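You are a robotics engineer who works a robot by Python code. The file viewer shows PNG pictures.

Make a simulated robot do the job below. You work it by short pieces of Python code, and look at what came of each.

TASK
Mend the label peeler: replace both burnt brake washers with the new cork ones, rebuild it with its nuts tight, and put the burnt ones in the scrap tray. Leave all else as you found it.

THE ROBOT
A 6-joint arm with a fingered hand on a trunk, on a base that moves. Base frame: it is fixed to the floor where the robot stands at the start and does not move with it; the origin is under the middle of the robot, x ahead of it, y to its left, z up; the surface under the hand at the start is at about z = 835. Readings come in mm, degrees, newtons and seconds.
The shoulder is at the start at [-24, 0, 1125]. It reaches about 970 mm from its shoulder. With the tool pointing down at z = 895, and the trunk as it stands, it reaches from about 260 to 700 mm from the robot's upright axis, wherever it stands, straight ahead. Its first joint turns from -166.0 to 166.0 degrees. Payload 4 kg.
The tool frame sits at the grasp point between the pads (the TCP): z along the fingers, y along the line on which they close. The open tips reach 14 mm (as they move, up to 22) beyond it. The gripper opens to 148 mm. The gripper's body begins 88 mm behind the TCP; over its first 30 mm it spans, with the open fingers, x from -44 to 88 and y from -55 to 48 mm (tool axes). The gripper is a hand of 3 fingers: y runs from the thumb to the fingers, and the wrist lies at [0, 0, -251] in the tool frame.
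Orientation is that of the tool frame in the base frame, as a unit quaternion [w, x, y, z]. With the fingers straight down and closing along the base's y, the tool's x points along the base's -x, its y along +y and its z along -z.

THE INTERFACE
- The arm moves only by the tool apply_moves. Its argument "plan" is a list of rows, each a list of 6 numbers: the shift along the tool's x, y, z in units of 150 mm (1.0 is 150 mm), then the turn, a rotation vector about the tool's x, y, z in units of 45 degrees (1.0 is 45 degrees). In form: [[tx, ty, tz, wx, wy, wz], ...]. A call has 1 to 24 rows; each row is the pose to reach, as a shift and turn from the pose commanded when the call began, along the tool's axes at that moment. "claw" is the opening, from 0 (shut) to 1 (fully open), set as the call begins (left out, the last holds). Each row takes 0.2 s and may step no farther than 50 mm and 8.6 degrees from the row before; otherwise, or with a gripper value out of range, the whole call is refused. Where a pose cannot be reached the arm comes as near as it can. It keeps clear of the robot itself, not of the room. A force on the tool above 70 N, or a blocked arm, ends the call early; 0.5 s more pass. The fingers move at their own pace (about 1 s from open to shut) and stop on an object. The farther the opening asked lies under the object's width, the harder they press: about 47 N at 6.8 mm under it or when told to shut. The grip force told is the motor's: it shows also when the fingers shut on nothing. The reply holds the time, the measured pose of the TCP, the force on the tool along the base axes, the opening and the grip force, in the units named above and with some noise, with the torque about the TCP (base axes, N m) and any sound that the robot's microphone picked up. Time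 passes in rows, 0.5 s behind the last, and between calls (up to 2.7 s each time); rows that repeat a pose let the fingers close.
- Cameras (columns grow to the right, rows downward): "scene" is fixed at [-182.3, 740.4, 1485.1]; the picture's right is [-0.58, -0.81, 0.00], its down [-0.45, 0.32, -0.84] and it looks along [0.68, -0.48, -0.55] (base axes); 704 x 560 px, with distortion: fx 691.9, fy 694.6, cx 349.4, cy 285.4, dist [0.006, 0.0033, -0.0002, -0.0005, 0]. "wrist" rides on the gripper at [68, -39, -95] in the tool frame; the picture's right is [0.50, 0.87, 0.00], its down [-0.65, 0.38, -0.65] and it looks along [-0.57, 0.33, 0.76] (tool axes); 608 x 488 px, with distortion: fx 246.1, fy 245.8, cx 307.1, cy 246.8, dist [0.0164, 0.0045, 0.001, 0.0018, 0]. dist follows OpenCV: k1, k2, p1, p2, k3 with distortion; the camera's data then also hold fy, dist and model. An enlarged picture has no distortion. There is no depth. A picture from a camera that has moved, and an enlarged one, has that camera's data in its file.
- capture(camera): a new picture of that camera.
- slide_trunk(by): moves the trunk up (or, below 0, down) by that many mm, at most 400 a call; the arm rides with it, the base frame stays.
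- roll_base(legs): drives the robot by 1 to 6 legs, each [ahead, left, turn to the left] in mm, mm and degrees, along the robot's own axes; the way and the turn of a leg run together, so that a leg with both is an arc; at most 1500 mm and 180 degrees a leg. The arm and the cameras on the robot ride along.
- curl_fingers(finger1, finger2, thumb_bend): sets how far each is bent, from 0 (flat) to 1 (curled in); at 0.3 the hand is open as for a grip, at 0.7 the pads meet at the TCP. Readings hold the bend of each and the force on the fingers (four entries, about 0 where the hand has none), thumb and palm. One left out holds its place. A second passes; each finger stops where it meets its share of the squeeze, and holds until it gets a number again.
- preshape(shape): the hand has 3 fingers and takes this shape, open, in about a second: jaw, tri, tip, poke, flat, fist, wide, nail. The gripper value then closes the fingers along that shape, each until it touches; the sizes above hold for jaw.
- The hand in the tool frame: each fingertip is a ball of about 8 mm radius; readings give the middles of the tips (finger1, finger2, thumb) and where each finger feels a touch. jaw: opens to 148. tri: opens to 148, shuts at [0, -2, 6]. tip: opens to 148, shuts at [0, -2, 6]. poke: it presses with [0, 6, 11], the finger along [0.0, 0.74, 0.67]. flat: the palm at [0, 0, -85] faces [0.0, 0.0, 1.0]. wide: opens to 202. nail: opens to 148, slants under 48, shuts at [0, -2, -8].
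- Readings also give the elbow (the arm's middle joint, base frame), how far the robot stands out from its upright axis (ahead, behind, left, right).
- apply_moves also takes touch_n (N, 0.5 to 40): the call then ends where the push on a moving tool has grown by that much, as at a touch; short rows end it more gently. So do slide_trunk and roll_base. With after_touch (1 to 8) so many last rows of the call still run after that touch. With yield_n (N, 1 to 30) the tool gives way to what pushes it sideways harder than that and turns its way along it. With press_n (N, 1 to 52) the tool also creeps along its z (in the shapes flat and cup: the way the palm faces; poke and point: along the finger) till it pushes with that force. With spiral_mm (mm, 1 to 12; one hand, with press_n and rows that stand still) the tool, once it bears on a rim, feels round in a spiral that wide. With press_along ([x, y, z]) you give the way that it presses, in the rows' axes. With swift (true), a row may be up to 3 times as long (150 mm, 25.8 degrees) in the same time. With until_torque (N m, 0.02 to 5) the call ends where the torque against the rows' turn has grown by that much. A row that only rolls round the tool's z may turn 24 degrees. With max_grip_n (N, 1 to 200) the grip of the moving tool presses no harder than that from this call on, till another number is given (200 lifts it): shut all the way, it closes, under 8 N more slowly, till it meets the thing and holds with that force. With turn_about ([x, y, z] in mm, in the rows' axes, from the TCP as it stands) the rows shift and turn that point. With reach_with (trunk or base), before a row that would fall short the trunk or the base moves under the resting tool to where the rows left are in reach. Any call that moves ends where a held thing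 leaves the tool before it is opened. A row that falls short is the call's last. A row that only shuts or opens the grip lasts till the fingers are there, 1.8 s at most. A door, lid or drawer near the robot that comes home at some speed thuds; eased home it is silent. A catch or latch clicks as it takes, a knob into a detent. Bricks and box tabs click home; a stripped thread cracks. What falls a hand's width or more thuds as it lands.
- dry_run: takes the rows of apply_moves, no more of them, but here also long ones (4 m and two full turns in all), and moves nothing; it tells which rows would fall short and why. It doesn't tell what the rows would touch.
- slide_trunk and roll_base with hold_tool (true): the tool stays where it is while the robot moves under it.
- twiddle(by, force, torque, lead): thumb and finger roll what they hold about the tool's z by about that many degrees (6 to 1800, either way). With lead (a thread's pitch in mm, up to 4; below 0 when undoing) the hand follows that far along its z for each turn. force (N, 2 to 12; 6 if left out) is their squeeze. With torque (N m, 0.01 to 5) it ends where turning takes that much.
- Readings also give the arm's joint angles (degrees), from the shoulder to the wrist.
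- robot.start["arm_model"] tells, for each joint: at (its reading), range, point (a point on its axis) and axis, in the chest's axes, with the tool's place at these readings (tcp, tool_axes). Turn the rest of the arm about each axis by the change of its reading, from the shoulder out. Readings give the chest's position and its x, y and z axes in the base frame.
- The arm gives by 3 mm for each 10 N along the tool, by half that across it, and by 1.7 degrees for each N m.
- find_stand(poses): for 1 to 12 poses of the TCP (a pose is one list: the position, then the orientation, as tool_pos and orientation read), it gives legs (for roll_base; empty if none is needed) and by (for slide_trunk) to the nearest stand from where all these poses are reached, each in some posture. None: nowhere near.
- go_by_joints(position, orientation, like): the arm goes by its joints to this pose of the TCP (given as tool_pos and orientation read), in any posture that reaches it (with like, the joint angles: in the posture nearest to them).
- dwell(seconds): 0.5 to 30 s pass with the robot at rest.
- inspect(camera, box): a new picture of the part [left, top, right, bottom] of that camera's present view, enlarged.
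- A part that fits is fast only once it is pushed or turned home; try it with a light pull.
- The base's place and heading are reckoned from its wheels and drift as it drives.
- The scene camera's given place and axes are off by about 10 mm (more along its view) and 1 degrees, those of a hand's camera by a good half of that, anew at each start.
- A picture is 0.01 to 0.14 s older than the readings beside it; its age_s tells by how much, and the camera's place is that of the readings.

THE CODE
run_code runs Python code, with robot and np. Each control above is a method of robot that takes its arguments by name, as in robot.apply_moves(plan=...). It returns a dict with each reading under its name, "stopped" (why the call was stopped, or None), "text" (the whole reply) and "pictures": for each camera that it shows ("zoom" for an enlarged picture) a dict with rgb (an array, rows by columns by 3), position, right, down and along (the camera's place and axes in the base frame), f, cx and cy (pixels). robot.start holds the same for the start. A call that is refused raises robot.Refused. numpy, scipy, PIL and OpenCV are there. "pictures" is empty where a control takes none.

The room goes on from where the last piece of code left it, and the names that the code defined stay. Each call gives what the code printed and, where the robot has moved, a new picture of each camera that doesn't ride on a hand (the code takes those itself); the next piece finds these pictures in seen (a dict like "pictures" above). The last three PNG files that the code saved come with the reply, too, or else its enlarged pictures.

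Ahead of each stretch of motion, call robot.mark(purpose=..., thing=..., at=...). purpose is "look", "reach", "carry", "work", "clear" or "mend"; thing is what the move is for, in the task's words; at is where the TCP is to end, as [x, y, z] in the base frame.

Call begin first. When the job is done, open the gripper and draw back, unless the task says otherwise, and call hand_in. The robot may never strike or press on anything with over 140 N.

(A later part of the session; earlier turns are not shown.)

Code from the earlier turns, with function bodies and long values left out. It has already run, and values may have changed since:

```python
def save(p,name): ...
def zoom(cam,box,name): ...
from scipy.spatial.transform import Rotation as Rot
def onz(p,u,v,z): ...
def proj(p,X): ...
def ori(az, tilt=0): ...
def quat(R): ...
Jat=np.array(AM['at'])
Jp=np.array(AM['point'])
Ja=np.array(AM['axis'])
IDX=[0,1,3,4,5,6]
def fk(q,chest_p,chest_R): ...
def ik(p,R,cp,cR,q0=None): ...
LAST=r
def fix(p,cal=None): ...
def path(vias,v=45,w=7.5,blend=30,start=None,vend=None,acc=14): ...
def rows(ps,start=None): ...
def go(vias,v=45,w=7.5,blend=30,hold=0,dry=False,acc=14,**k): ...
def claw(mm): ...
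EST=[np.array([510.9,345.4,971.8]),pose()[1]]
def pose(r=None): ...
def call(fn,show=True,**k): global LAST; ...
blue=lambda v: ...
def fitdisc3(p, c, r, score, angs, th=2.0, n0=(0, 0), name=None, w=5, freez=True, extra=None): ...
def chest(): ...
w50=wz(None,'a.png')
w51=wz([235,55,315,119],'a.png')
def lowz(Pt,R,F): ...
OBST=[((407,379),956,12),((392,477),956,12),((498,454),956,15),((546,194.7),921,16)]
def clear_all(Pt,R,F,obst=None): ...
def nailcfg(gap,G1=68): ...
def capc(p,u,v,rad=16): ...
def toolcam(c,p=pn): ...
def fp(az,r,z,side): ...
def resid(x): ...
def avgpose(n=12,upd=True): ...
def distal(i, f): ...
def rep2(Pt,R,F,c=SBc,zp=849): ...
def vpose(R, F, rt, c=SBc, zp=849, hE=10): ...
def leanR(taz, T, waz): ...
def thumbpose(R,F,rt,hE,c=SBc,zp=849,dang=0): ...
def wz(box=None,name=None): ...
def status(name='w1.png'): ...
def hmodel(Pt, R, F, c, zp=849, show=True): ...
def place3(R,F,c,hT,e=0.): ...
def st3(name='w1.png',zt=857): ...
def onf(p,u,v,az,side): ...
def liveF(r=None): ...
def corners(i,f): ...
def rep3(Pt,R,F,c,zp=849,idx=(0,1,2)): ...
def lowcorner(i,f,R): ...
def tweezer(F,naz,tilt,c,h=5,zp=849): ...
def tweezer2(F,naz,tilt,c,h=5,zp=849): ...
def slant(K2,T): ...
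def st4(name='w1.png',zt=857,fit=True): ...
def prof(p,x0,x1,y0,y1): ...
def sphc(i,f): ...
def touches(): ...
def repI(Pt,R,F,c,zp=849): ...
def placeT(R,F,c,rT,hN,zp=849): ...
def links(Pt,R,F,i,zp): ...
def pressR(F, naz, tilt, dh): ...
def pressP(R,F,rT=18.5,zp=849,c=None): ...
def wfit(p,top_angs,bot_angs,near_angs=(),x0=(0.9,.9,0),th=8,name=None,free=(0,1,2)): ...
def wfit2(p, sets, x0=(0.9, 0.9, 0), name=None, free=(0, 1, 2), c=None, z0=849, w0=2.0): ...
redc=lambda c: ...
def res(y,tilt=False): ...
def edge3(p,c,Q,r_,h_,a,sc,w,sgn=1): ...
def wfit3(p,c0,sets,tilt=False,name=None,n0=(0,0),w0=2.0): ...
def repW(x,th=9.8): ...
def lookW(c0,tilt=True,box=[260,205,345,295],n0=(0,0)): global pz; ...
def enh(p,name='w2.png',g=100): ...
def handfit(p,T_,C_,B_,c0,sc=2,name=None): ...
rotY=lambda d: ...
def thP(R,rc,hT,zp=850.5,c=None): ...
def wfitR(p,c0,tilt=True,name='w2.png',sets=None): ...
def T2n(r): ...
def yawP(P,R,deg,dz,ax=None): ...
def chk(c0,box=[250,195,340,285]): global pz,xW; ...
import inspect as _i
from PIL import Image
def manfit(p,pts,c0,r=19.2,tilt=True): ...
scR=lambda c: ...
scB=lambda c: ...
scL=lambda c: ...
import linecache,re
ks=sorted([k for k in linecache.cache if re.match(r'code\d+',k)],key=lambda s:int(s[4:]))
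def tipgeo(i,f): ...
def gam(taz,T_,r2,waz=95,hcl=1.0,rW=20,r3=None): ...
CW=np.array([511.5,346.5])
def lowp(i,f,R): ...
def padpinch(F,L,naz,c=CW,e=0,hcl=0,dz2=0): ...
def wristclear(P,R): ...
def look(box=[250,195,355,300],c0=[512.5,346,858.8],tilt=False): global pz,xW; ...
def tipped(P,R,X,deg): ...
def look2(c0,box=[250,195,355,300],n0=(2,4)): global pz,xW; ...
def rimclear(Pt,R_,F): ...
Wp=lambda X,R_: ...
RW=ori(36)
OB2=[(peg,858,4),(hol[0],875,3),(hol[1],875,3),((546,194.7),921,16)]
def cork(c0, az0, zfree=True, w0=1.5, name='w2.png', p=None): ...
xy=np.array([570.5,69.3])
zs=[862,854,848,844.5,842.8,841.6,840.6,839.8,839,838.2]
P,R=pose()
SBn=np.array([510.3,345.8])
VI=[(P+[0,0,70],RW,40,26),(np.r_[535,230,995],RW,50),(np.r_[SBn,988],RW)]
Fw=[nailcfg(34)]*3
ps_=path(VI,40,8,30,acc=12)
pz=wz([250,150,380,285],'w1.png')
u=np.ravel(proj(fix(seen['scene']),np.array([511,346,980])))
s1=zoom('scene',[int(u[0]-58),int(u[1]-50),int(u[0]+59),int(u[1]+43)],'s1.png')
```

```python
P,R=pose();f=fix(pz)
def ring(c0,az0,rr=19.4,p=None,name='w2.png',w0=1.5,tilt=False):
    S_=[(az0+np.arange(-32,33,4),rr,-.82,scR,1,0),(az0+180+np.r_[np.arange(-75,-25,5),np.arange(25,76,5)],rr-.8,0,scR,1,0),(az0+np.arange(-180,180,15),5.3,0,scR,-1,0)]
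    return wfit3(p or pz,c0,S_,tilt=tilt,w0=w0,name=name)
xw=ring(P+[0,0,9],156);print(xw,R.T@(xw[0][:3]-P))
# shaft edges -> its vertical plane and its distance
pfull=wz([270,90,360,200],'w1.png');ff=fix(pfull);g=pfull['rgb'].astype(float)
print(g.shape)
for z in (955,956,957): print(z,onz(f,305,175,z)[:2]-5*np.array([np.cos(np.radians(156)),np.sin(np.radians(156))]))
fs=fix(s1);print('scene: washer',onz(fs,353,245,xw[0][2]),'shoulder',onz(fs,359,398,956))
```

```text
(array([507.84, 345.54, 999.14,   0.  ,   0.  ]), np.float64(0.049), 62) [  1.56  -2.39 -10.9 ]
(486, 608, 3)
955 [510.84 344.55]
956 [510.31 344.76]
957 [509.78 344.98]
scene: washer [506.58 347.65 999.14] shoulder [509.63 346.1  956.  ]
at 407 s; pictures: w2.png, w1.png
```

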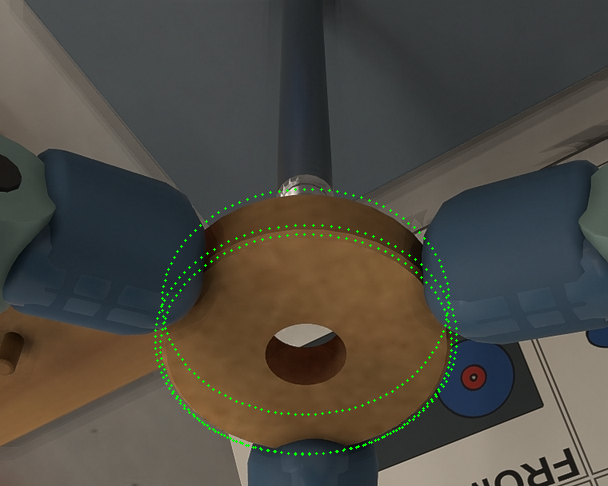

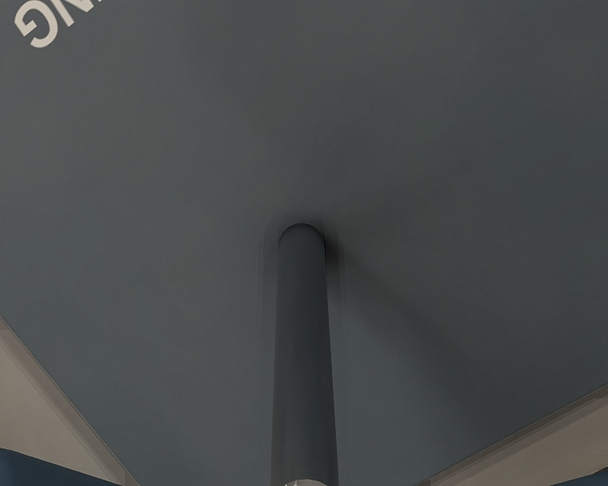

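```python
uc=np.array([np.cos(np.radians(156)),np.sin(np.radians(156))])
for z in (996.5,997.5,998.5):
    a,b=onz(f,305.5,323.5,z),onz(f,305.5,384.5,z);l,r_=onz(f,162,335,z-.8),onz(f,448,335,z-.8)
    print(z,'hole',(a+b)/2,np.linalg.norm(a-b),'OD',np.linalg.norm(l-r_),'tool',R.T@((a+b)/2-P))
for z in (849.5,851): print('foot',onz(ff,301.5,223,z)[:2]-5*uc, 'width',np.linalg.norm(onz(ff,278,245,z)-onz(ff,325,245,z)))
print('scene: washer',onz(fs,353,245,997.5))
```

```text
996.5 hole [509.9  344.77 996.5 ] 11.076650261211165 OD 38.64424344110186 tool [-0.27 -1.18 -8.26]
997.5 hole [509.09 345.1  997.5 ] 10.955092510958083 OD 38.22384333186892 tool [ 0.48 -1.64 -9.26]
998.5 hole [508.27 345.44 998.5 ] 10.833534760704929 OD 37.80344322263614 tool [  1.22  -2.1  -10.26]
foot [510.4  344.88] width 9.969289695237276
foot [509.96 345.05] width 9.906490369714597
scene: washer [508.86 346.31 997.5 ]
at 407 s; pictures: none, as the robot has not moved
```

```python
P,R=pose()
xy=P[:2]+[.6,-.1]
zs=[985,980,976,971,966,961,958,955.5,953,949]+list(np.arange(944,893,-5.))
print(len(zs),zs[-1])
r=call('apply_moves',plan=rows([(np.r_[xy,z],RW) for z in zs]),touch_n=2.2)
touches()
pz=wz([250,150,380,285],'w1.png')
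```

```text
21 894.0
t 411.7 pos [511.1 344.7 893. ] az 36.1 z [    2.    -1. -1000.] F [-0.6, -0.5, 0.0] T [-0.03, 0.02, -0.01] gap 35.0 grip 5.9 stop 
   tips [[21.0, 12.1, -8.9], [-21.3, 11.9, -7.6], [0.6, -24.7, -8.7]] bend [0.66, 0.66, 0.53] ff [3.4, 4.1, 0.1, 0.0, 3.7, 0.0] q [-0.3, 35.5, 0.0, 94.4, -0.3, 42.4, -27.2]
   >> touch: [[14.8, 10.5, -8.1], [-17.7, 9.2, -7.2], [-1.4, -20.5, -7.6]]
   est [511.16 344.96 893.3 ] innov [-0.2  -0.88 -1.  ]
  touch 0 from tip (world) [ 2.36 -5.95 -0.8 ] at [510.93 363.11 901.39]
  touch 1 from tip (world) [-4.3   1.32 -0.4 ] at [529.01 336.07 900.52]
  touch 2 from tip (world) [ 4.57  0.85 -1.1 ] at [495.4  331.77 900.89]
  tips (world) [array([533.31, 334.75, 900.92]), array([490.83, 330.92, 901.99])]
at 412 s; pictures: scene, w1.png
```

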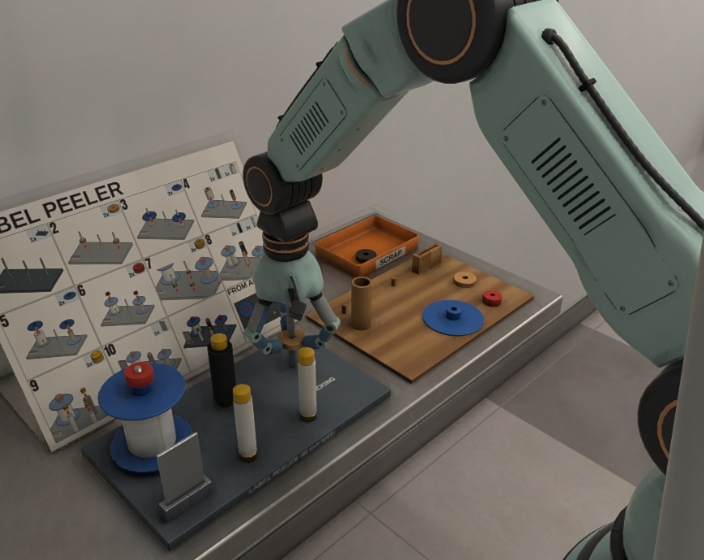

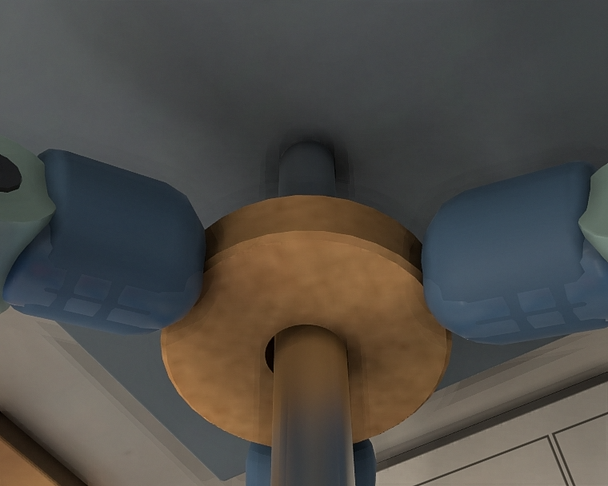

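```python
robot.mark(purpose='clear',thing='new cork washer',at=[511.0,345.0,1000.0])
r=call('apply_moves',plan=[[0]*6]*2,claw=claw(46))
pz=wz([250,130,380,265],'w1.png')
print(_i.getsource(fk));print(robot.start['arm_model'])
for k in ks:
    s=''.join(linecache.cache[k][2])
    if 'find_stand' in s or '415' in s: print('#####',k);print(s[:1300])
```

```text
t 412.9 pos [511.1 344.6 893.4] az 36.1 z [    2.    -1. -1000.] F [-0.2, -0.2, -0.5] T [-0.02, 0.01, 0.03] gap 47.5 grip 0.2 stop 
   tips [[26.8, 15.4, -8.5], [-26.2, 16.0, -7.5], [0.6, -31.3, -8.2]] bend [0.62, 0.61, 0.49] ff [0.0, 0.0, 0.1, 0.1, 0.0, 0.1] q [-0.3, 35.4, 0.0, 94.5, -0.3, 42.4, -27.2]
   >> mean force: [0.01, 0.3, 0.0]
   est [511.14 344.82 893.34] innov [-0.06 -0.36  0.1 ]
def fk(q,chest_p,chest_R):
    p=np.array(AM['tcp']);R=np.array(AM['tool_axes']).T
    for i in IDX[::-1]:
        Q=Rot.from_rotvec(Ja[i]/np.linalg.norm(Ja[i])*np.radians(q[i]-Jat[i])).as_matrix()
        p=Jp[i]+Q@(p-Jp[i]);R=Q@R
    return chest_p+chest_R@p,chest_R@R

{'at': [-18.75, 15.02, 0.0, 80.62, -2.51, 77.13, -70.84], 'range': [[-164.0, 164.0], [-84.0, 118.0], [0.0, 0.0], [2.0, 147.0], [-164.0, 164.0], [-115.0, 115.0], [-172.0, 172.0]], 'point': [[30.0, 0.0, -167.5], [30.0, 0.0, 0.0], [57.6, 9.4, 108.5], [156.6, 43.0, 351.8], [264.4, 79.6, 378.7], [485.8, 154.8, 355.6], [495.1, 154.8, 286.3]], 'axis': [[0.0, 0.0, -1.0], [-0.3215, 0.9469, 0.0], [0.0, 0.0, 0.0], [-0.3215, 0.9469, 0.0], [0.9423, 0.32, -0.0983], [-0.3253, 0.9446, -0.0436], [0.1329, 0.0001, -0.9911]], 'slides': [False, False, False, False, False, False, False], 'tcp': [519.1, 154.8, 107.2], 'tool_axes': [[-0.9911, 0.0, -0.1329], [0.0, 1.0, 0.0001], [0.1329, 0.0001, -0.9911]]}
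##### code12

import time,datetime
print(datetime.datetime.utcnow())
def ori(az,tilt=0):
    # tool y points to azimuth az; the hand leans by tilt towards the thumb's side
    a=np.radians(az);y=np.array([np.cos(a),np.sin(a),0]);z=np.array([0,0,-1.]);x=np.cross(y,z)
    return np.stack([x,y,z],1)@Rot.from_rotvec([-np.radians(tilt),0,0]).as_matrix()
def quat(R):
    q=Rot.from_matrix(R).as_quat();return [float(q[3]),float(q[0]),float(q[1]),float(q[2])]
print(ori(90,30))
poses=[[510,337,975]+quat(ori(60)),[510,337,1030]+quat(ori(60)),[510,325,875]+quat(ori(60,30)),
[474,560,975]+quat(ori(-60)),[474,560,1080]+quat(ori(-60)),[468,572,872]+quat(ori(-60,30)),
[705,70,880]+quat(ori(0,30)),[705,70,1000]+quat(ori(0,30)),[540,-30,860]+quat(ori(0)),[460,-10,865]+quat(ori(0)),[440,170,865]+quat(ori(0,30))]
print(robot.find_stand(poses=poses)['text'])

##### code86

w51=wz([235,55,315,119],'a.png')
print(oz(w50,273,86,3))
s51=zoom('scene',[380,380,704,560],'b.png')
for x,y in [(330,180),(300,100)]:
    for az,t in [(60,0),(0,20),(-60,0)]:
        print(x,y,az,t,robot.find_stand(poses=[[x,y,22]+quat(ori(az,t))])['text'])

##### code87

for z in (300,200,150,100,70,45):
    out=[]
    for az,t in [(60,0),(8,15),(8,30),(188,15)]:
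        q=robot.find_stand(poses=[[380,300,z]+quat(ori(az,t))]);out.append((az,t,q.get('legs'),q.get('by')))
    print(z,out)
at 413 s; pictures: scene, w1.png
```

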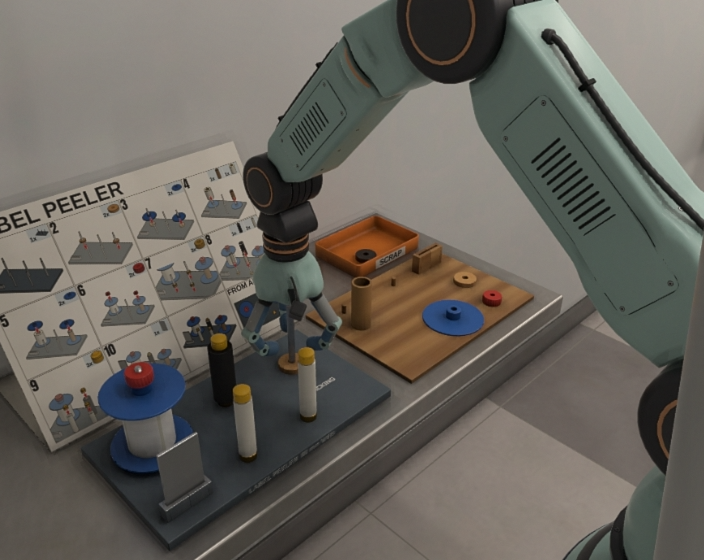

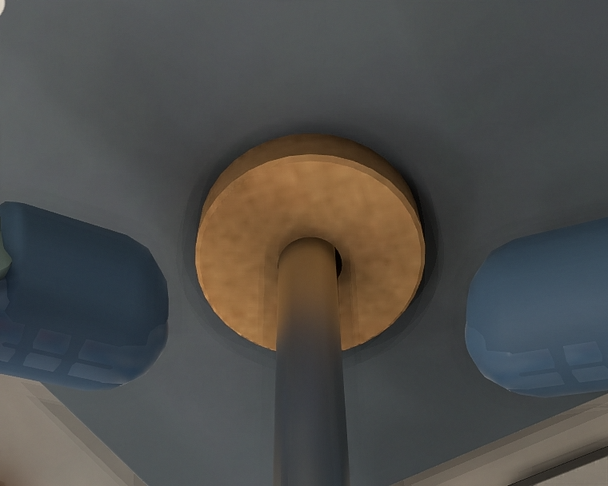

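```python
def lean(az,t,toaz):
    a=np.radians(toaz);return Rot.from_rotvec(np.radians(t)*np.array([np.sin(a),-np.cos(a),0])).as_matrix()@ori(az)
for t in (0,10,20,30):
    for z in (12,25):
        q=robot.find_stand(poses=[[415,30,z]+quat(lean(-30,t,-30))]);print(t,z,lean(-30,t,-30)[:,2],q['text'])
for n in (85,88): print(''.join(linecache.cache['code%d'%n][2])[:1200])
print(robot.start['text'])
save(w50,'w0.png');save(w51,'w1.png')
```

```text
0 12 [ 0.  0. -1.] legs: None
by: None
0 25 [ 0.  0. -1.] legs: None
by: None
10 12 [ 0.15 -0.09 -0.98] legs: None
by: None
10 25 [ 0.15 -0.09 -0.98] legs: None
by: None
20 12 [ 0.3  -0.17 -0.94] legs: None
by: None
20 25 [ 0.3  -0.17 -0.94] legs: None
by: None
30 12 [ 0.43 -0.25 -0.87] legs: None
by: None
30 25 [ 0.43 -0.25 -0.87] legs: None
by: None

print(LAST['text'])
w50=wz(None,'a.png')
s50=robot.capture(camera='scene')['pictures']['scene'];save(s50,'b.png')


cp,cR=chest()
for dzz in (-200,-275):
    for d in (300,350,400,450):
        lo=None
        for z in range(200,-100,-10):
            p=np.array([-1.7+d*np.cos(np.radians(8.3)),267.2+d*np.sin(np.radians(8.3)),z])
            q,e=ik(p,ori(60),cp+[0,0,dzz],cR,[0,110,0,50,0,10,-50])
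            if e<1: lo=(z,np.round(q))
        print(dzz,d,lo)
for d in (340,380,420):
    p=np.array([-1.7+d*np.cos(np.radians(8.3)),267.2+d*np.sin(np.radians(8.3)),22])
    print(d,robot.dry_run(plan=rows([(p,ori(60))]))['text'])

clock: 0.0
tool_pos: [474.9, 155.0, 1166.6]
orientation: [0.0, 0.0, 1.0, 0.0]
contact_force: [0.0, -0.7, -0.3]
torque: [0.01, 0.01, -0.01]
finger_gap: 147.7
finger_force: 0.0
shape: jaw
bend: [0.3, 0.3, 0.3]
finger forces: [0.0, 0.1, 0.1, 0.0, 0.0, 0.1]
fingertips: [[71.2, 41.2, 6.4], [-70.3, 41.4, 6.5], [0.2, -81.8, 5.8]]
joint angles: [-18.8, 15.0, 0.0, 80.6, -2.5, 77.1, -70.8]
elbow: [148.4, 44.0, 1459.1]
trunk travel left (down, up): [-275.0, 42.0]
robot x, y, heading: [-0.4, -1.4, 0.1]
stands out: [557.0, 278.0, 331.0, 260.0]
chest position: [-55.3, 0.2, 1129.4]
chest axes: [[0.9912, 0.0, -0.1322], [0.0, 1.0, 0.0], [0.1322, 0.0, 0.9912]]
at 413 s; pictures: scene, w0.png, w1.png
```

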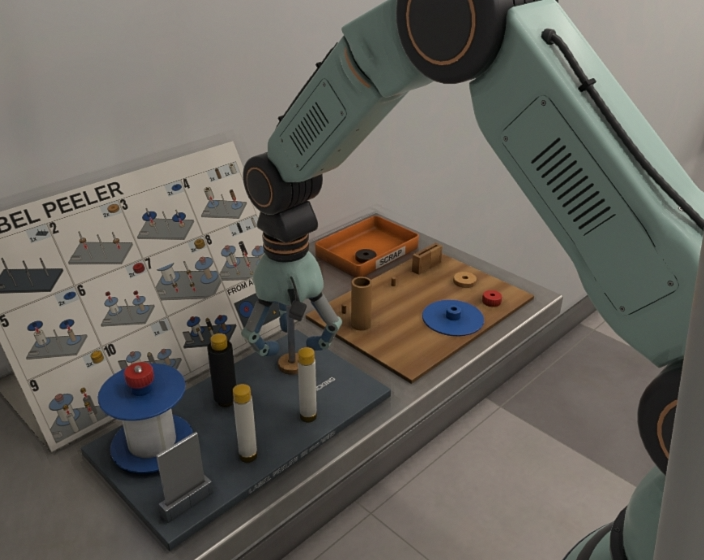

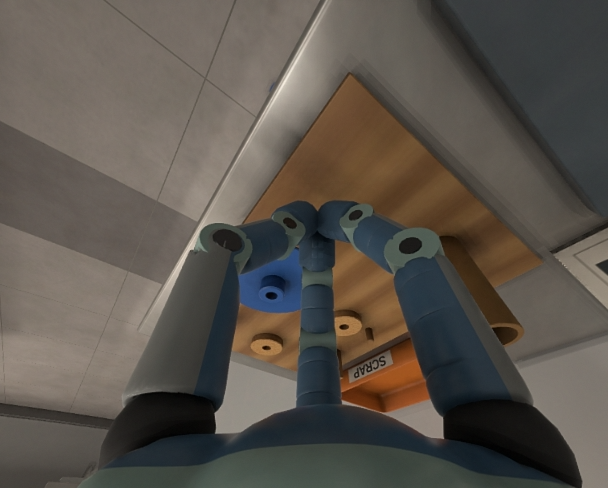

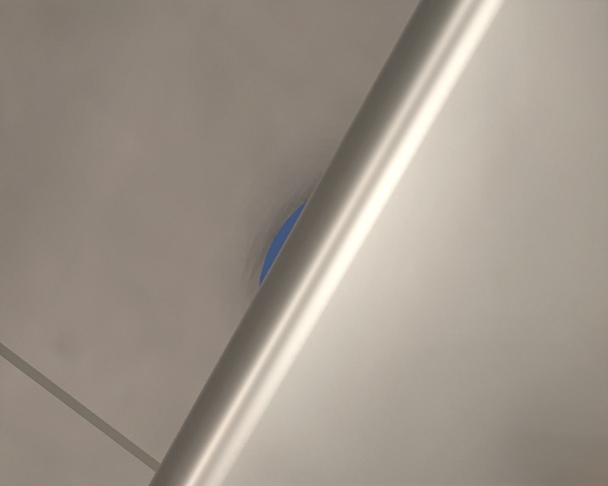

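```python
B0=np.array([-1.7,267.2]);H0=8.3
cp,cR=chest()
def fl(d,a,z): return np.r_[B0+d*np.array([np.cos(np.radians(H0+a)),np.sin(np.radians(H0+a))]),z]
for a in (0,-38):
  for d in (340,380,420,450,480):
    for t in (0,12,25):
        p=fl(d,a,12);R_=lean(H0+a+60,t,H0+a)
        q,e=ik(p,R_,cp+[0,0,-275],cR,[-a,110,0,40,0,10,-50])
        txt=robot.dry_run(plan=rows([(p,R_)]))['text'].replace('\n',' | ')
        print(a,d,t,q.round(),round(e,1),txt[-190:])
```

```text
0 340 0 [  0. 118.   0.  47.   0.   7. -60.] 2.0 with the robot looks for a place from which the rows are in reach) | fingertips at the last pose, as now bent (base frame): [[315.0, 340.0, 20.0], [365.0, 321.0, 20.0], [322.0, 288.0, 20.0]]
0 340 12 [  0. 118.   0.  56.  -0. -13. -60.] 0.0 with the robot looks for a place from which the rows are in reach) | fingertips at the last pose, as now bent (base frame): [[313.0, 340.0, 17.0], [363.0, 321.0, 27.0], [321.0, 287.0, 17.0]]
0 340 25 [  0. 118.   0.  64.   0. -33. -60.] 14.9 with the robot looks for a place from which the rows are in reach) | fingertips at the last pose, as now bent (base frame): [[313.0, 340.0, 13.0], [359.0, 320.0, 33.0], [321.0, 287.0, 13.0]]
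0 380 0 [  0. 118.   0.  41.   0.  13. -60.] 13.2 with the robot looks for a place from which the rows are in reach) | fingertips at the last pose, as now bent (base frame): [[354.0, 346.0, 20.0], [405.0, 327.0, 20.0], [362.0, 293.0, 20.0]]
0 380 12 [  0. 118.   0.  49.  -0.  -7. -60.] 4.7 with the robot looks for a place from which the rows are in reach) | fingertips at the last pose, as now bent (base frame): [[353.0, 346.0, 17.0], [402.0, 326.0, 26.0], [361.0, 293.0, 17.0]]
0 380 25 [  0. 118.   0.  57.   0. -27. -60.] 15.1 with the robot looks for a place from which the rows are in reach) | fingertips at the last pose, as now bent (base frame): [[352.0, 346.0, 13.0], [398.0, 326.0, 33.0], [360.0, 293.0, 13.0]]
0 420 0 [  0. 118.   0.  36.   0.  17. -60.] 27.7 with the robot looks for a place from which the rows are in reach) | fingertips at the last pose, as now bent (base frame): [[394.0, 352.0, 20.0], [444.0, 332.0, 20.0], [402.0, 299.0, 20.0]]
0 420 12 [  0. 118.   0.  43.  -0.  -1. -60.] 14.9 with the robot looks for a place from which the rows are in reach) | fingertips at the last pose, as now bent (base frame): [[392.0, 352.0, 17.0], [442.0, 332.0, 26.0], [400.0, 299.0, 17.0]]
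0 420 25 [  0. 118.   0.  51.  -0. -21. -60.] 19.4 with the robot looks for a place from which the rows are in reach) | fingertips at the last pose, as now bent (base frame): [[392.0, 351.0, 13.0], [438.0, 332.0, 33.0], [400.0, 299.0, 13.0]]
0 450 0 [  0. 118.   0.  32.   0.  19. -60.] 40.4 with the robot looks for a place from which the rows are in reach) | fingertips at the last pose, as now bent (base frame): [[424.0, 356.0, 20.0], [474.0, 337.0, 20.0], [431.0, 303.0, 20.0]]
0 450 12 [  0. 118.   0.  39.   0.   3. -60.] 25.0 with the robot looks for a place from which the rows are in reach) | fingertips at the last pose, as now bent (base frame): [[422.0, 356.0, 17.0], [472.0, 336.0, 26.0], [430.0, 303.0, 17.0]]
0 450 25 [  0. 118.   0.  47.  -0. -16. -60.] 25.5 with the robot looks for a place from which the rows are in reach) | fingertips at the last pose, as now bent (base frame): [[422.0, 356.0, 13.0], [468.0, 336.0, 33.0], [430.0, 303.0, 13.0]]
0 480 0 [  0. 118.   0.  29.   0.  21. -60.] 54.3 with the robot looks for a place from which the rows are in reach) | fingertips at the last pose, as now bent (base frame): [[453.0, 360.0, 20.0], [504.0, 341.0, 20.0], [461.0, 307.0, 20.0]]
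0 480 12 [  0. 118.   0.  35.   0.   6. -60.] 37.0 with the robot looks for a place from which the rows are in reach) | fingertips at the last pose, as now bent (base frame): [[452.0, 360.0, 17.0], [501.0, 341.0, 26.0], [460.0, 307.0, 17.0]]
0 480 25 [  0. 118.   0.  42.  -0. -12. -60.] 33.8 with the robot looks for a place from which the rows are in reach) | fingertips at the last pose, as now bent (base frame): [[451.0, 360.0, 13.0], [497.0, 340.0, 32.0], [459.0, 307.0, 13.0]]
-38 340 0 [ 30. 118.   0.  50.  35.   6. -86.] 5.4 h_with the robot looks for a place from which the rows are in reach) | fingertips at the last pose, as now bent (base frame): [[292.0, 130.0, 21.0], [320.0, 84.0, 21.0], [265.0, 83.0, 21.0]]
-38 340 12 [ 28. 118.   0.  58.  -6. -15. -44.] 3.5 h_with the robot looks for a place from which the rows are in reach) | fingertips at the last pose, as now bent (base frame): [[291.0, 131.0, 17.0], [318.0, 85.0, 27.0], [264.0, 84.0, 17.0]]
-38 340 25 [ 27. 118.   0.  66.   3. -34. -51.] 20.2 h_with the robot looks for a place from which the rows are in reach) | fingertips at the last pose, as now bent (base frame): [[290.0, 131.0, 13.0], [314.0, 87.0, 33.0], [264.0, 84.0, 13.0]]
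-38 380 0 [ 30. 118.   0.  44.  19.  11. -71.] 15.6 h_with the robot looks for a place from which the rows are in reach) | fingertips at the last pose, as now bent (base frame): [[326.0, 110.0, 20.0], [354.0, 64.0, 20.0], [300.0, 64.0, 21.0]]
-38 380 12 [ 29. 118.   0.  52. -12.  -8. -39.] 8.5 h_with the robot looks for a place from which the rows are in reach) | fingertips at the last pose, as now bent (base frame): [[325.0, 111.0, 17.0], [352.0, 65.0, 27.0], [299.0, 64.0, 17.0]]
-38 380 25 [ 28. 118.   0.  60.   2. -28. -51.] 19.8 h_with the robot looks for a place from which the rows are in reach) | fingertips at the last pose, as now bent (base frame): [[325.0, 111.0, 13.0], [349.0, 67.0, 33.0], [298.0, 64.0, 13.0]]
-38 420 0 [ 31. 118.   0.  39.  14.  15. -66.] 29.0 ch_with the robot looks for a place from which the rows are in reach) | fingertips at the last pose, as now bent (base frame): [[361.0, 90.0, 20.0], [389.0, 44.0, 20.0], [335.0, 44.0, 21.0]]
-38 420 12 [ 30. 118.   0.  46. -37.  -3. -14.] 17.6 ch_with the robot looks for a place from which the rows are in reach) | fingertips at the last pose, as now bent (base frame): [[360.0, 91.0, 17.0], [387.0, 45.0, 27.0], [334.0, 44.0, 17.0]]
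-38 420 25 [ 29. 118.   0.  54.   2. -22. -51.] 23.5 ch_with the robot looks for a place from which the rows are in reach) | fingertips at the last pose, as now bent (base frame): [[359.0, 91.0, 13.0], [384.0, 47.0, 33.0], [333.0, 45.0, 13.0]]
-38 450 0 [ 31. 118.   0.  35.  12.  18. -64.] 41.0 ch_with the robot looks for a place from which the rows are in reach) | fingertips at the last pose, as now bent (base frame): [[387.0, 75.0, 20.0], [415.0, 29.0, 20.0], [361.0, 29.0, 20.0]]
-38 450 12 [  31.  118.    0.   42.   59.    2. -110.] 27.0 ch_with the robot looks for a place from which the rows are in reach) | fingertips at the last pose, as now bent (base frame): [[386.0, 76.0, 17.0], [413.0, 30.0, 27.0], [360.0, 29.0, 17.0]]
-38 450 25 [ 30. 118.   0.  49.   1. -18. -51.] 28.8 ch_with the robot looks for a place from which the rows are in reach) | fingertips at the last pose, as now bent (base frame): [[385.0, 76.0, 13.0], [410.0, 32.0, 33.0], [359.0, 30.0, 13.0]]
-38 480 0 [ 32. 118.   0.  32.  10.  20. -63.] 54.4 ch_with the robot looks for a place from which the rows are in reach) | fingertips at the last pose, as now bent (base frame): [[413.0, 60.0, 20.0], [441.0, 14.0, 20.0], [387.0, 14.0, 20.0]]
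-38 480 12 [ 31. 118.   0.  38.  25.   5. -77.] 38.2 ch_with the robot looks for a place from which the rows are in reach) | fingertips at the last pose, as now bent (base frame): [[412.0, 61.0, 17.0], [439.0, 15.0, 27.0], [386.0, 14.0, 17.0]]
-38 480 25 [ 30. 118.   0.  45.   0. -14. -51.] 36.4 ch_with the robot looks for a place from which the rows are in reach) | fingertips at the last pose, as now bent (base frame): [[411.0, 61.0, 13.0], [436.0, 17.0, 33.0], [385.0, 15.0, 13.0]]
at 413 s; pictures: scene
```

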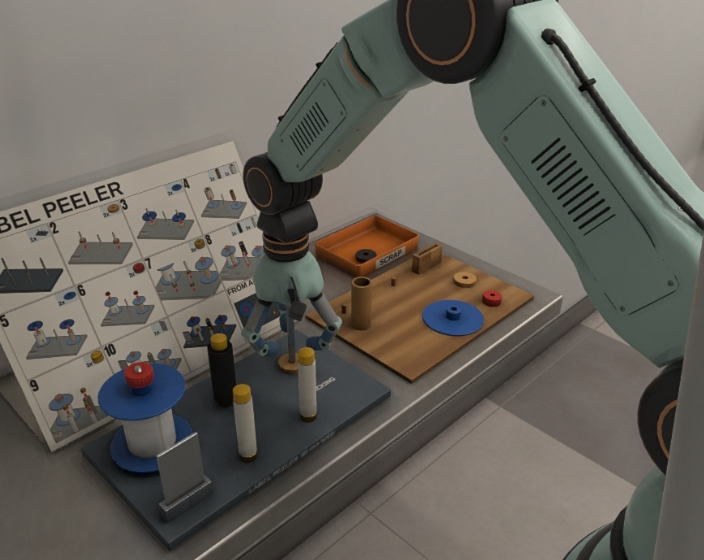

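```python
for a,d,t,z in ((0,340,0,22),(0,380,0,22),(0,380,8,18),(0,420,10,20),(0,450,15,20),(-38,380,0,22),(-38,420,10,22),(-38,480,20,22),(0,340,0,200),(0,300,0,500)):
    p=fl(d,a,z);R_=lean(H0+a+60,t,H0+a)
    print(a,d,t,z,robot.dry_run(plan=rows([(p,R_)]))['text'].split('fingertips')[0].replace('\n',' | '))
```

```text
0 340 0 22 would fall short: row 1 (row 1: joint 2 at its end (1 is at the shoulder); short by 292.0 mm and 11.0 degrees; the last pose is in reach with the trunk moved by -250.0 mm; with reach_with the robot looks for a place from which the rows are in reach) | 
0 380 0 22 would fall short: row 1 (row 1: joint 2 at its end (1 is at the shoulder); short by 304.0 mm and 11.0 degrees; the last pose is in reach with the trunk moved by -250.0 mm; with reach_with the robot looks for a place from which the rows are in reach) | 
0 380 8 18 would fall short: row 1 (row 1: joint 2 at its end (1 is at the shoulder); short by 296.0 mm and 11.0 degrees; the last pose is in reach with the trunk moved by -250.0 mm; with reach_with the robot looks for a place from which the rows are in reach) | 
0 420 10 20 would fall short: row 1 (row 1: joint 2 at its end (1 is at the shoulder); short by 306.0 mm and 11.0 degrees; no clear posture reaches the last pose from here; with reach_with the robot looks for a place from which the rows are in reach) | 
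0 450 15 20 would fall short: row 1 (row 1: joint 2 at its end (1 is at the shoulder); short by 310.0 mm and 13.0 degrees; no clear posture reaches the last pose from here; with reach_with the robot looks for a place from which the rows are in reach) | 
-38 380 0 22 would fall short: row 1 (row 1: joint 2 at its end (1 is at the shoulder); short by 307.0 mm and 2.0 degrees; no clear posture reaches the last pose from here; with reach_with the robot looks for a place from which the rows are in reach) | 
-38 420 10 22 would fall short: row 1 (row 1: joint 2 at its end (1 is at the shoulder); short by 307.0 mm and 4.0 degrees; no clear posture reaches the last pose from here; with reach_with the robot looks for a place from which the rows are in reach) | 
-38 480 20 22 would fall short: row 1 (row 1: joint 2 at its end (1 is at the shoulder); short by 320.0 mm and 8.0 degrees; no clear posture reaches the last pose from here; with reach_with the robot looks for a place from which the rows are in reach) | 
0 340 0 200 would fall short: row 1 (row 1: joint 2 at its end (1 is at the shoulder); short by 97.0 mm and 4.0 degrees; the last pose is in reach with the trunk moved by -150.0 mm; with reach_with the robot looks for a place from which the rows are in reach) | 
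0 300 0 500 every row is in reach |
at 413 s; pictures: scene
```

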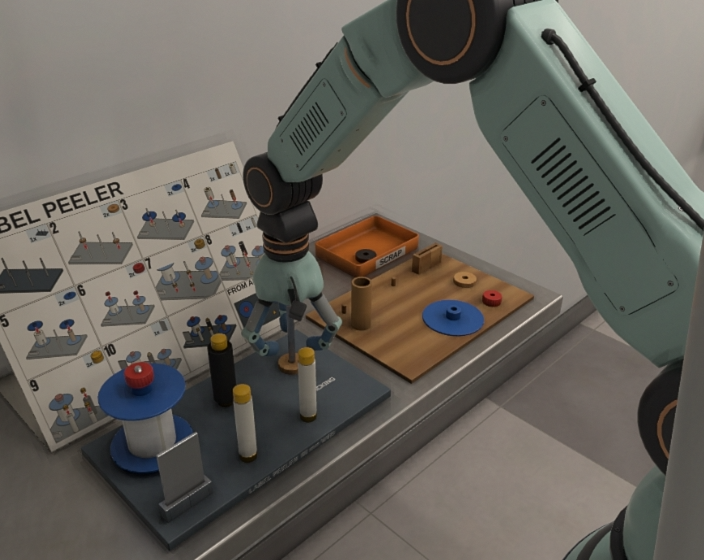

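```python
P,R=pose()
Pl=fl(340,-57,930);Rl=ori(5);print(Pl)
VI=[(np.r_[P[:2],1025],R,28,28),(fl(400,-28,1010),ori(20),80),(Pl,Rl)]
ps_=path(VI,46,8,30,acc=14);print(len(ps_))
q=np.array(LAST['joint angles'])
for p_,R_ in ps_:
    q,e=ik(p_,R_,*chest(),q);print(p_.round(),q.round(),round(e,1),min(clear_all(p_,R_,[nailcfg(46)]*3,OBST+[(CW,976.3,5)])))
robot.mark(purpose='mend',thing='lower flange of the backing reel, on the floor',at=[float(v) for v in Pl])
r=go(VI,v=46,w=8,acc=14,hold=1)
pw=wz(None,'w0.png')
```

```text
[222.7   11.77 930.  ]
17
[511. 345. 904.] [ -0.  34.   0.  94.  -0.  44. -27.] 0.0 13.1
[511. 345. 928.] [ -0.  32.   0.  94.  -0.  46. -27.] 0.0 15.9
[511. 345. 956.] [ -0.  30.   0.  93.  -0.  50. -27.] 0.0 15.9
[511. 345. 983.] [ -0.  27.   0.  92.  -0.  53. -27.] 0.0 20.2
[ 510.  343. 1011.] [ -0.  25.   0.  91.  -0.  56. -28.] 0.0 39.6
[ 496.  321. 1023.] [  2.  22.   0.  94.   0.  56. -28.] 0.0 48.2
[ 473.  285. 1021.] [  6.  19.   0. 100.   1.  54. -30.] 0.0 60.7
[ 448.  247. 1018.] [ 11.  16.   0. 105.   2.  51. -32.] 0.0 85.2
[ 424.  208. 1015.] [ 16.  13.   0. 110.   3.  49. -35.] 0.0 119.5
[ 398.  171. 1011.] [ 22.  12.   0. 114.   4.  47. -39.] 0.0 140.4
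[ 370.  136. 1003.] [ 27.  10.   0. 118.   5.  45. -42.] 0.0 169.4
[339. 105. 991.] [ 33.  10.   0. 122.   6.  42. -46.] 0.0 192.9
[307.  78. 974.] [ 39.  10.   0. 126.   8.  38. -50.] 0.0 220.1
[274.  52. 957.] [ 45.  11.   0. 129.  10.  34. -54.] 0.0 248.8
[247.  31. 943.] [ 50.  13.   0. 131.  11.  31. -58.] 0.0 273.9
[230.  17. 934.] [ 53.  14.   0. 132.  12.  30. -61.] 0.0 290.9
[223.  12. 930.] [ 55.  15.   0. 133.  13.  29. -62.] 0.0 298.2
t 416.7 pos [221.7  12.3 930.9] az 4.9 z [    0.    -6. -1000.] F [1.2, -0.1, 0.0] T [0.0, 0.0, 0.0] gap 47.5 grip 0.1 stop 
   tips [[26.8, 15.4, -8.5], [-26.2, 16.0, -7.5], [0.6, -31.3, -8.2]] bend [0.62, 0.61, 0.49] ff [0.1, 0.0, 0.0, 0.0, 0.1, 0.0] q [54.6, 14.3, 0.0, 133.0, 12.6, 28.7, -61.9]
   est [222.    12.14 930.63] innov [-1.    0.53  0.9 ]
at 417 s; pictures: scene, w0.png
```

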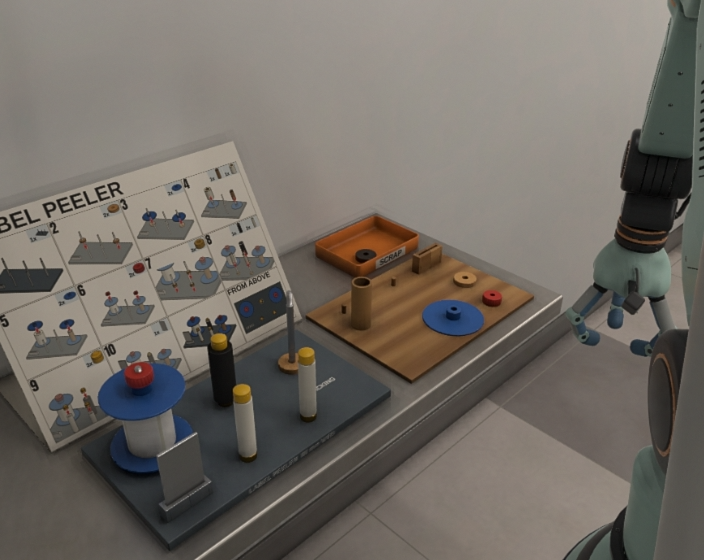

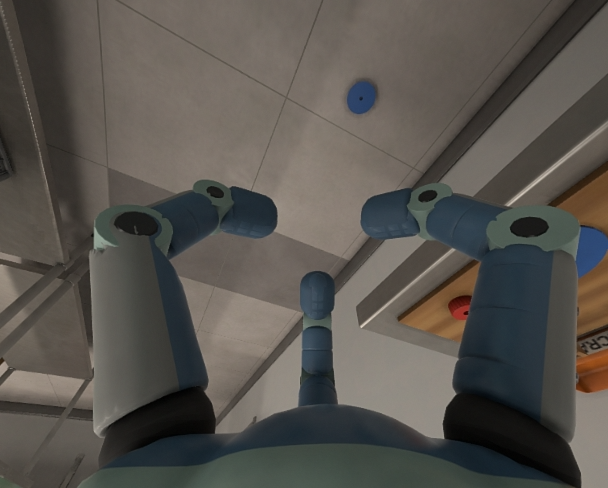

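```python
pz=wz([312,57,412,137],'w1.png');f=fix(pz);ff=fix(pw)
print('flange',onz(ff,361.5,97,8))
pz2=wz([0,0,200,488*200//608+0],'w2.png') if False else None
for nm,uv,z in [('left thing floor',(108,170),0),('left thing floor',(78,50),0),('frame',(20,0),0),('frame',(50,250),0),('skirting',(415,168),0),('skirting',(340,275),0),('counter corner',(357,328),835),('counter corner low',(356,306),790)]: print(nm,onz(ff,*uv,z))
Image.fromarray(np.clip((pw['rgb']/170.)**.75*255,0,255).astype(np.uint8)).resize((1216,976),Image.BICUBIC).save('w0.png')
```

```text
flange [414.56  35.39   8.  ]
left thing floor [-302.25 -803.21    0.  ]
left thing floor [-428.91 -399.35    0.  ]
frame [-566.53 -365.67    0.  ]
frame [ -503.7  -1519.12     0.  ]
skirting [784.03 -30.     0.  ]
skirting [ 953.49 -734.08    0.  ]
counter corner [ 411.92 -149.37  835.  ]
counter corner low [ 422.21 -153.97  790.  ]
at 417 s; pictures: w1.png, w0.png
```

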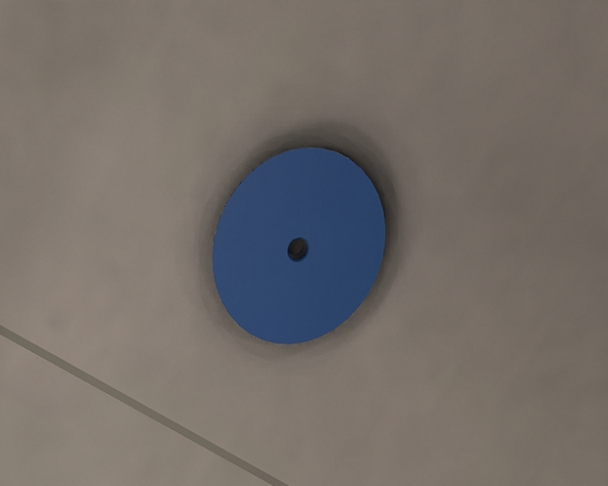

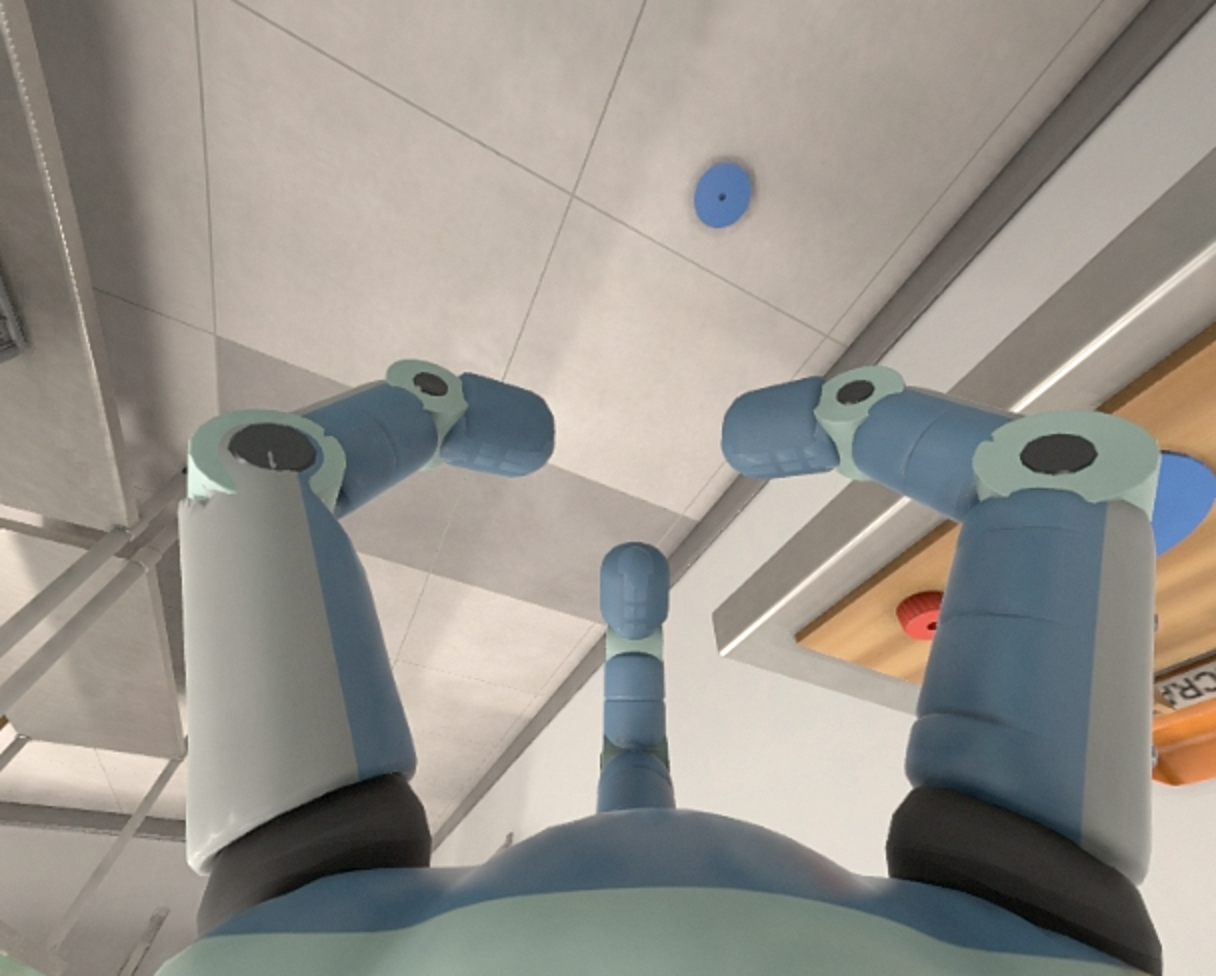

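```python
foot=onz(ff,93,234,0);print('rack foot',foot)
ax_=np.array([np.cos(np.radians(H0)),np.sin(np.radians(H0))]);ay_=np.array([-ax_[1],ax_[0]])
rb=lambda X:np.array([(X[:2]-B0)@ax_,(X[:2]-B0)@ay_])
print('foot in robot axes',rb(foot))
for z in (100,150,200,250): print(z,[rb(onz(ff,*uv,z)).round() for uv in ((17,0),(40,130),(66,264))])
print('wall',rb(onz(ff,415,168,0)),rb(onz(ff,340,275,0)))
print(fitdisc3(pz,np.array([414.5,35.4,18]),50,blue,np.arange(0,360,8),th=3,w=8))
hole=onz(f,298,249,18);print('hole',hole,rb(hole))
```

```text
rack foot [ -320.96 -1250.34     0.  ]
foot in robot axes [ -534.99 -1455.56]
100 [array([-580., -516.]), array([-599., -880.]), array([ -609., -1634.])]
150 [array([-541., -500.]), array([-559., -844.]), array([ -569., -1558.])]
200 [array([-502., -484.]), array([-519., -808.]), array([ -528., -1481.])]
250 [array([-463., -468.]), array([-479., -773.]), array([ -487., -1405.])]
wall [ 734.6  -407.51] [  800.64 -1128.68]
(array([414.24,  31.98,  15.67,   1.3 ,   1.81]), array([ 0.03, -0.02,  1.  ]), 0.06, 45)
hole [413.24  31.95  18.  ] [ 376.63 -292.69]
at 417 s; pictures: none, as the robot has not moved
```

```python
P,R=pose()
Pd=fl(375,-57,430);Rd=ori(H0-57-60)
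VI=[(Pd,Rd)]
ps_=path(VI,46,8,30,acc=14);print(len(ps_))
q=np.array(LAST['joint angles'])
for p_,R_ in ps_[::3]+[ps_[-1]]:
    q,e=ik(p_,R_,*chest(),q);print(p_.round(),q.round(),round(e,1))
t=robot.dry_run(plan=rows(ps_))['text'];print(t)
if t.startswith('every'):
    robot.mark(purpose='mend',thing='lower flange of the backing reel, on the floor',at=[413.5,32,17])
    r=go(VI,v=46,w=8,acc=14,claw=claw(124),max_grip_n=4)
    pw=wz(None,'w0.png')
    print(r['stands out'],r['elbow'])
```

```text
18
[222.  12. 923.] [ 55.  16.   0. 133.  13.  27. -61.] 0.0
[226.   8. 846.] [ 53.  28.   0. 132.  22.  16. -52.] 0.0
[231.   2. 746.] [ 52.  45.   0. 127.  63.   7. -69.] 0.0
[236.  -3. 646.] [  50.   61.    0.  118.  122.    7. -105.] 0.0
[240.  -8. 546.] [ 49.  77.   0. 104. 134.   8. -93.] 0.0
[245. -13. 454.] [ 48.  91.   0.  87. 121.   7. -57.] 0.0
[246. -15. 430.] [ 48.  95.   0.  82. 111.   6. -42.] 0.0
every row is in reach
fingertips at the last pose, as now bent (base frame): [[266.0, -36.0, 438.0], [215.0, -19.0, 438.0], [255.0, 17.0, 438.0]]
t 420.8 pos [245.1 -13.3 430.6] az -109.0 z [   -3.     7. -1000.] F [0.3, -0.8, -0.3] T [-0.03, 0.03, 0.0] gap 122.6 grip 0.1 stop 
   tips [[60.1, 34.7, 6.5], [-60.8, 34.9, 5.9], [0.3, -70.6, 5.9]] bend [0.37, 0.36, 0.38] ff [0.0, 0.0, 0.0, 0.0, 0.0, 0.0] q [47.6, 94.4, 0.0, 82.7, 108.6, 6.0, -38.7]
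   est [245.31 -13.67 430.42] innov [-0.7   1.22  0.6 ]
[314.0, 278.0, 331.0, 389.0] [248.8, 28.3, 1029.4]
at 421 s; pictures: scene, w0.png
```

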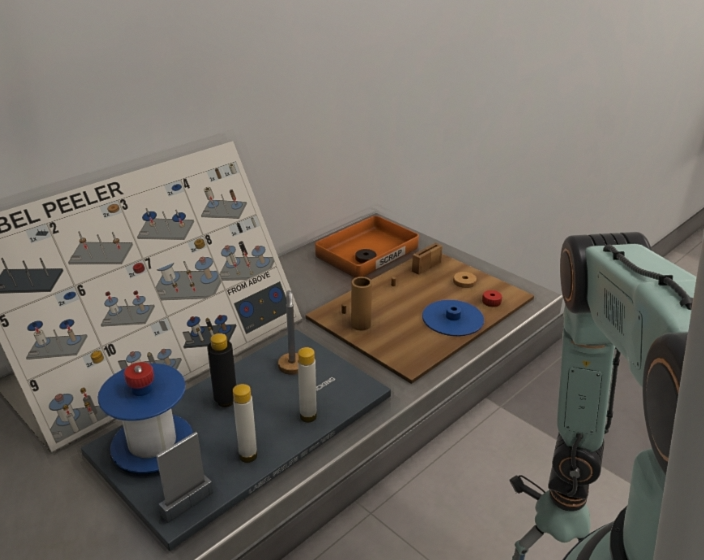

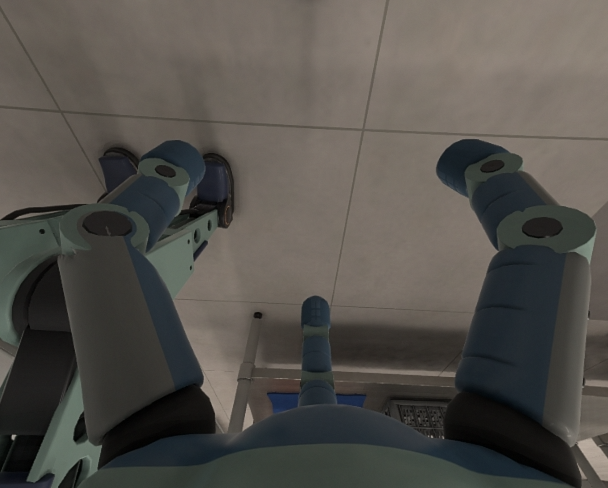

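```python
ff=fix(pw);print('rack foot',rb(onz(ff,258,316,0)),'robot feet',rb(onz(ff,215,156,20)),rb(onz(ff,120,150,20)))
r=call('roll_base',legs=[[8,-293,0]])
print(r['robot x, y, heading'],r['stands out'],r['elbow'],r['chest position'],r['trunk travel left (down, up)'])
pw=wz(None,'w0.png')
```

```text
rack foot [-528.42 -146.17] robot feet [  82.91 -112.56] [84.08 80.71]
t 423.7 pos [ 295.7 -303.6  430.1] az -109.1 z [   -5.     7. -1000.] F [-0.1, 0.2, 0.0] T [0.06, -0.01, -0.01] gap 122.6 grip 0.1 stop 
   tips [[60.1, 34.7, 6.5], [-60.8, 34.9, 5.9], [0.3, -70.6, 5.9]] bend [0.37, 0.36, 0.38] ff [0.1, 0.0, 0.0, 0.1, 0.1, 0.1] q [47.6, 94.4, 0.0, 82.8, 108.7, 6.0, -38.9]
   est [ 295.7 -303.6  430.1] innov None
[47.6, -21.3, 8.3] [314.0, 278.0, 328.0, 389.0] [299.4, -262.8, 1025.4] [-5.2, -33.3, 1129.8] [-275.0, 42.0]
at 424 s; pictures: scene, w0.png
```

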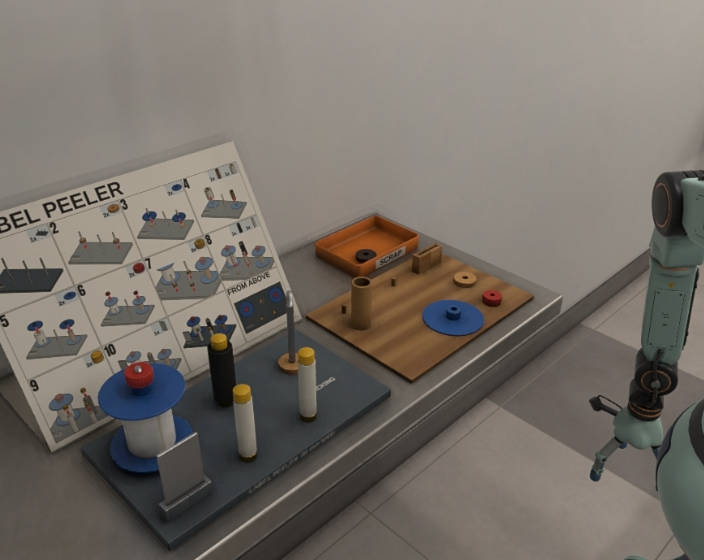

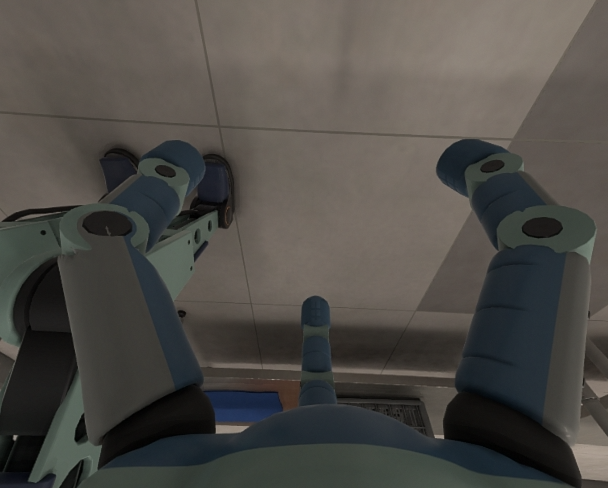

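```python
r=call('slide_trunk',by=-268)
print(r['robot x, y, heading'],r['stands out'],r['elbow'],r['chest position'],r['chest axes'],r['trunk travel left (down, up)'])
pw=wz(None,'w0.png')
B1=np.array(r['robot x, y, heading'][:2])
def fl1(d,a,z): return np.r_[B1+d*np.array([np.cos(np.radians(H0+a)),np.sin(np.radians(H0+a))]),z]
def armpts(q):
    cp,cR=chest();pts=[Jp[1],Jp[3],Jp[4],Jp[5],Jp[6]];own=[1,3,4,5,6];out=[]
    for p,o in zip(pts,own):
        p=np.array(p,float)
        for i in IDX[::-1]:
            if i<o:
                Q=Rot.from_rotvec(Ja[i]/np.linalg.norm(Ja[i])*np.radians(q[i]-Jat[i])).as_matrix();p=Jp[i]+Q@(p-Jp[i])
        out.append(cp+cR@p)
    return np.array(out)
E0=np.array([390,30.])
def slabclear(q):
    A=armpts(q);W=np.vstack([np.linspace(A[i],A[i+1],15) for i in range(4)]);a=(W[:,:2]-E0)@ax_
    return round(float(np.hypot(np.minimum(a,0),np.maximum(np.maximum(795-W[:,2],W[:,2]-835),0)).min()),0)
q=np.array(r['joint angles'])
for a,z in ((-57,160),(-45,130),(-30,100),(-15,80),(0,70),(0,17)):
    q,e=ik(fl1(370,a,z),ori(H0+a-60),*chest(),q);print(a,z,q.round(),round(e,1),armpts(q)[1].round(),slabclear(q))
```

```text
t 427.4 pos [ 294.6 -303.3  162.9] az -109.1 z [   -5.     5. -1000.] F [0.4, 0.3, 1.3] T [0.04, -0.03, -0.04] gap 122.6 grip 0.1 stop 
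   tips [[60.1, 34.7, 6.5], [-60.8, 34.9, 5.9], [0.3, -70.6, 5.9]] bend [0.37, 0.36, 0.38] ff [0.0, 0.0, 0.1, 0.0, 0.1, 0.1] q [44.4, 89.8, 0.0, 84.1, 109.6, 10.4, -36.2]
   est [ 294.6 -303.3  162.9] innov None
[46.7, -23.9, 8.2] [317.0, 308.0, 331.0, 389.0] [320.5, -247.0, 755.9] [5.4, -28.4, 864.1] [[0.96, 0.139, -0.2432], [-0.1433, 0.9897, 0.0], [0.2407, 0.0348, 0.97]] [-7.0, 310.0]
-57 160 [ 45.  90.   0.  84. 116.  11. -43.] 0.0 [ 318. -248.  753.] 119.0
-45 130 [ 35.  93.   0.  78. 108.   8. -37.] 0.0 [ 344. -192.  724.] 105.0
-30 100 [ 23.  97.   0.  70.  88.   5. -20.] 0.0 [ 360. -120.  695.] 113.0
-15 80 [ 11. 100.   0.  64.  48.   4.  16.] 0.0 [362. -48. 674.] 124.0
0 70 [  0. 101.   0.  61.   0.   4.  59.] 0.0 [354.  21. 663.] 132.0
0 17 [  0. 114.   0.  40.   0.  12.  60.] 0.0 [304.  14. 598.] 203.0
at 427 s; pictures: scene, w0.png
```

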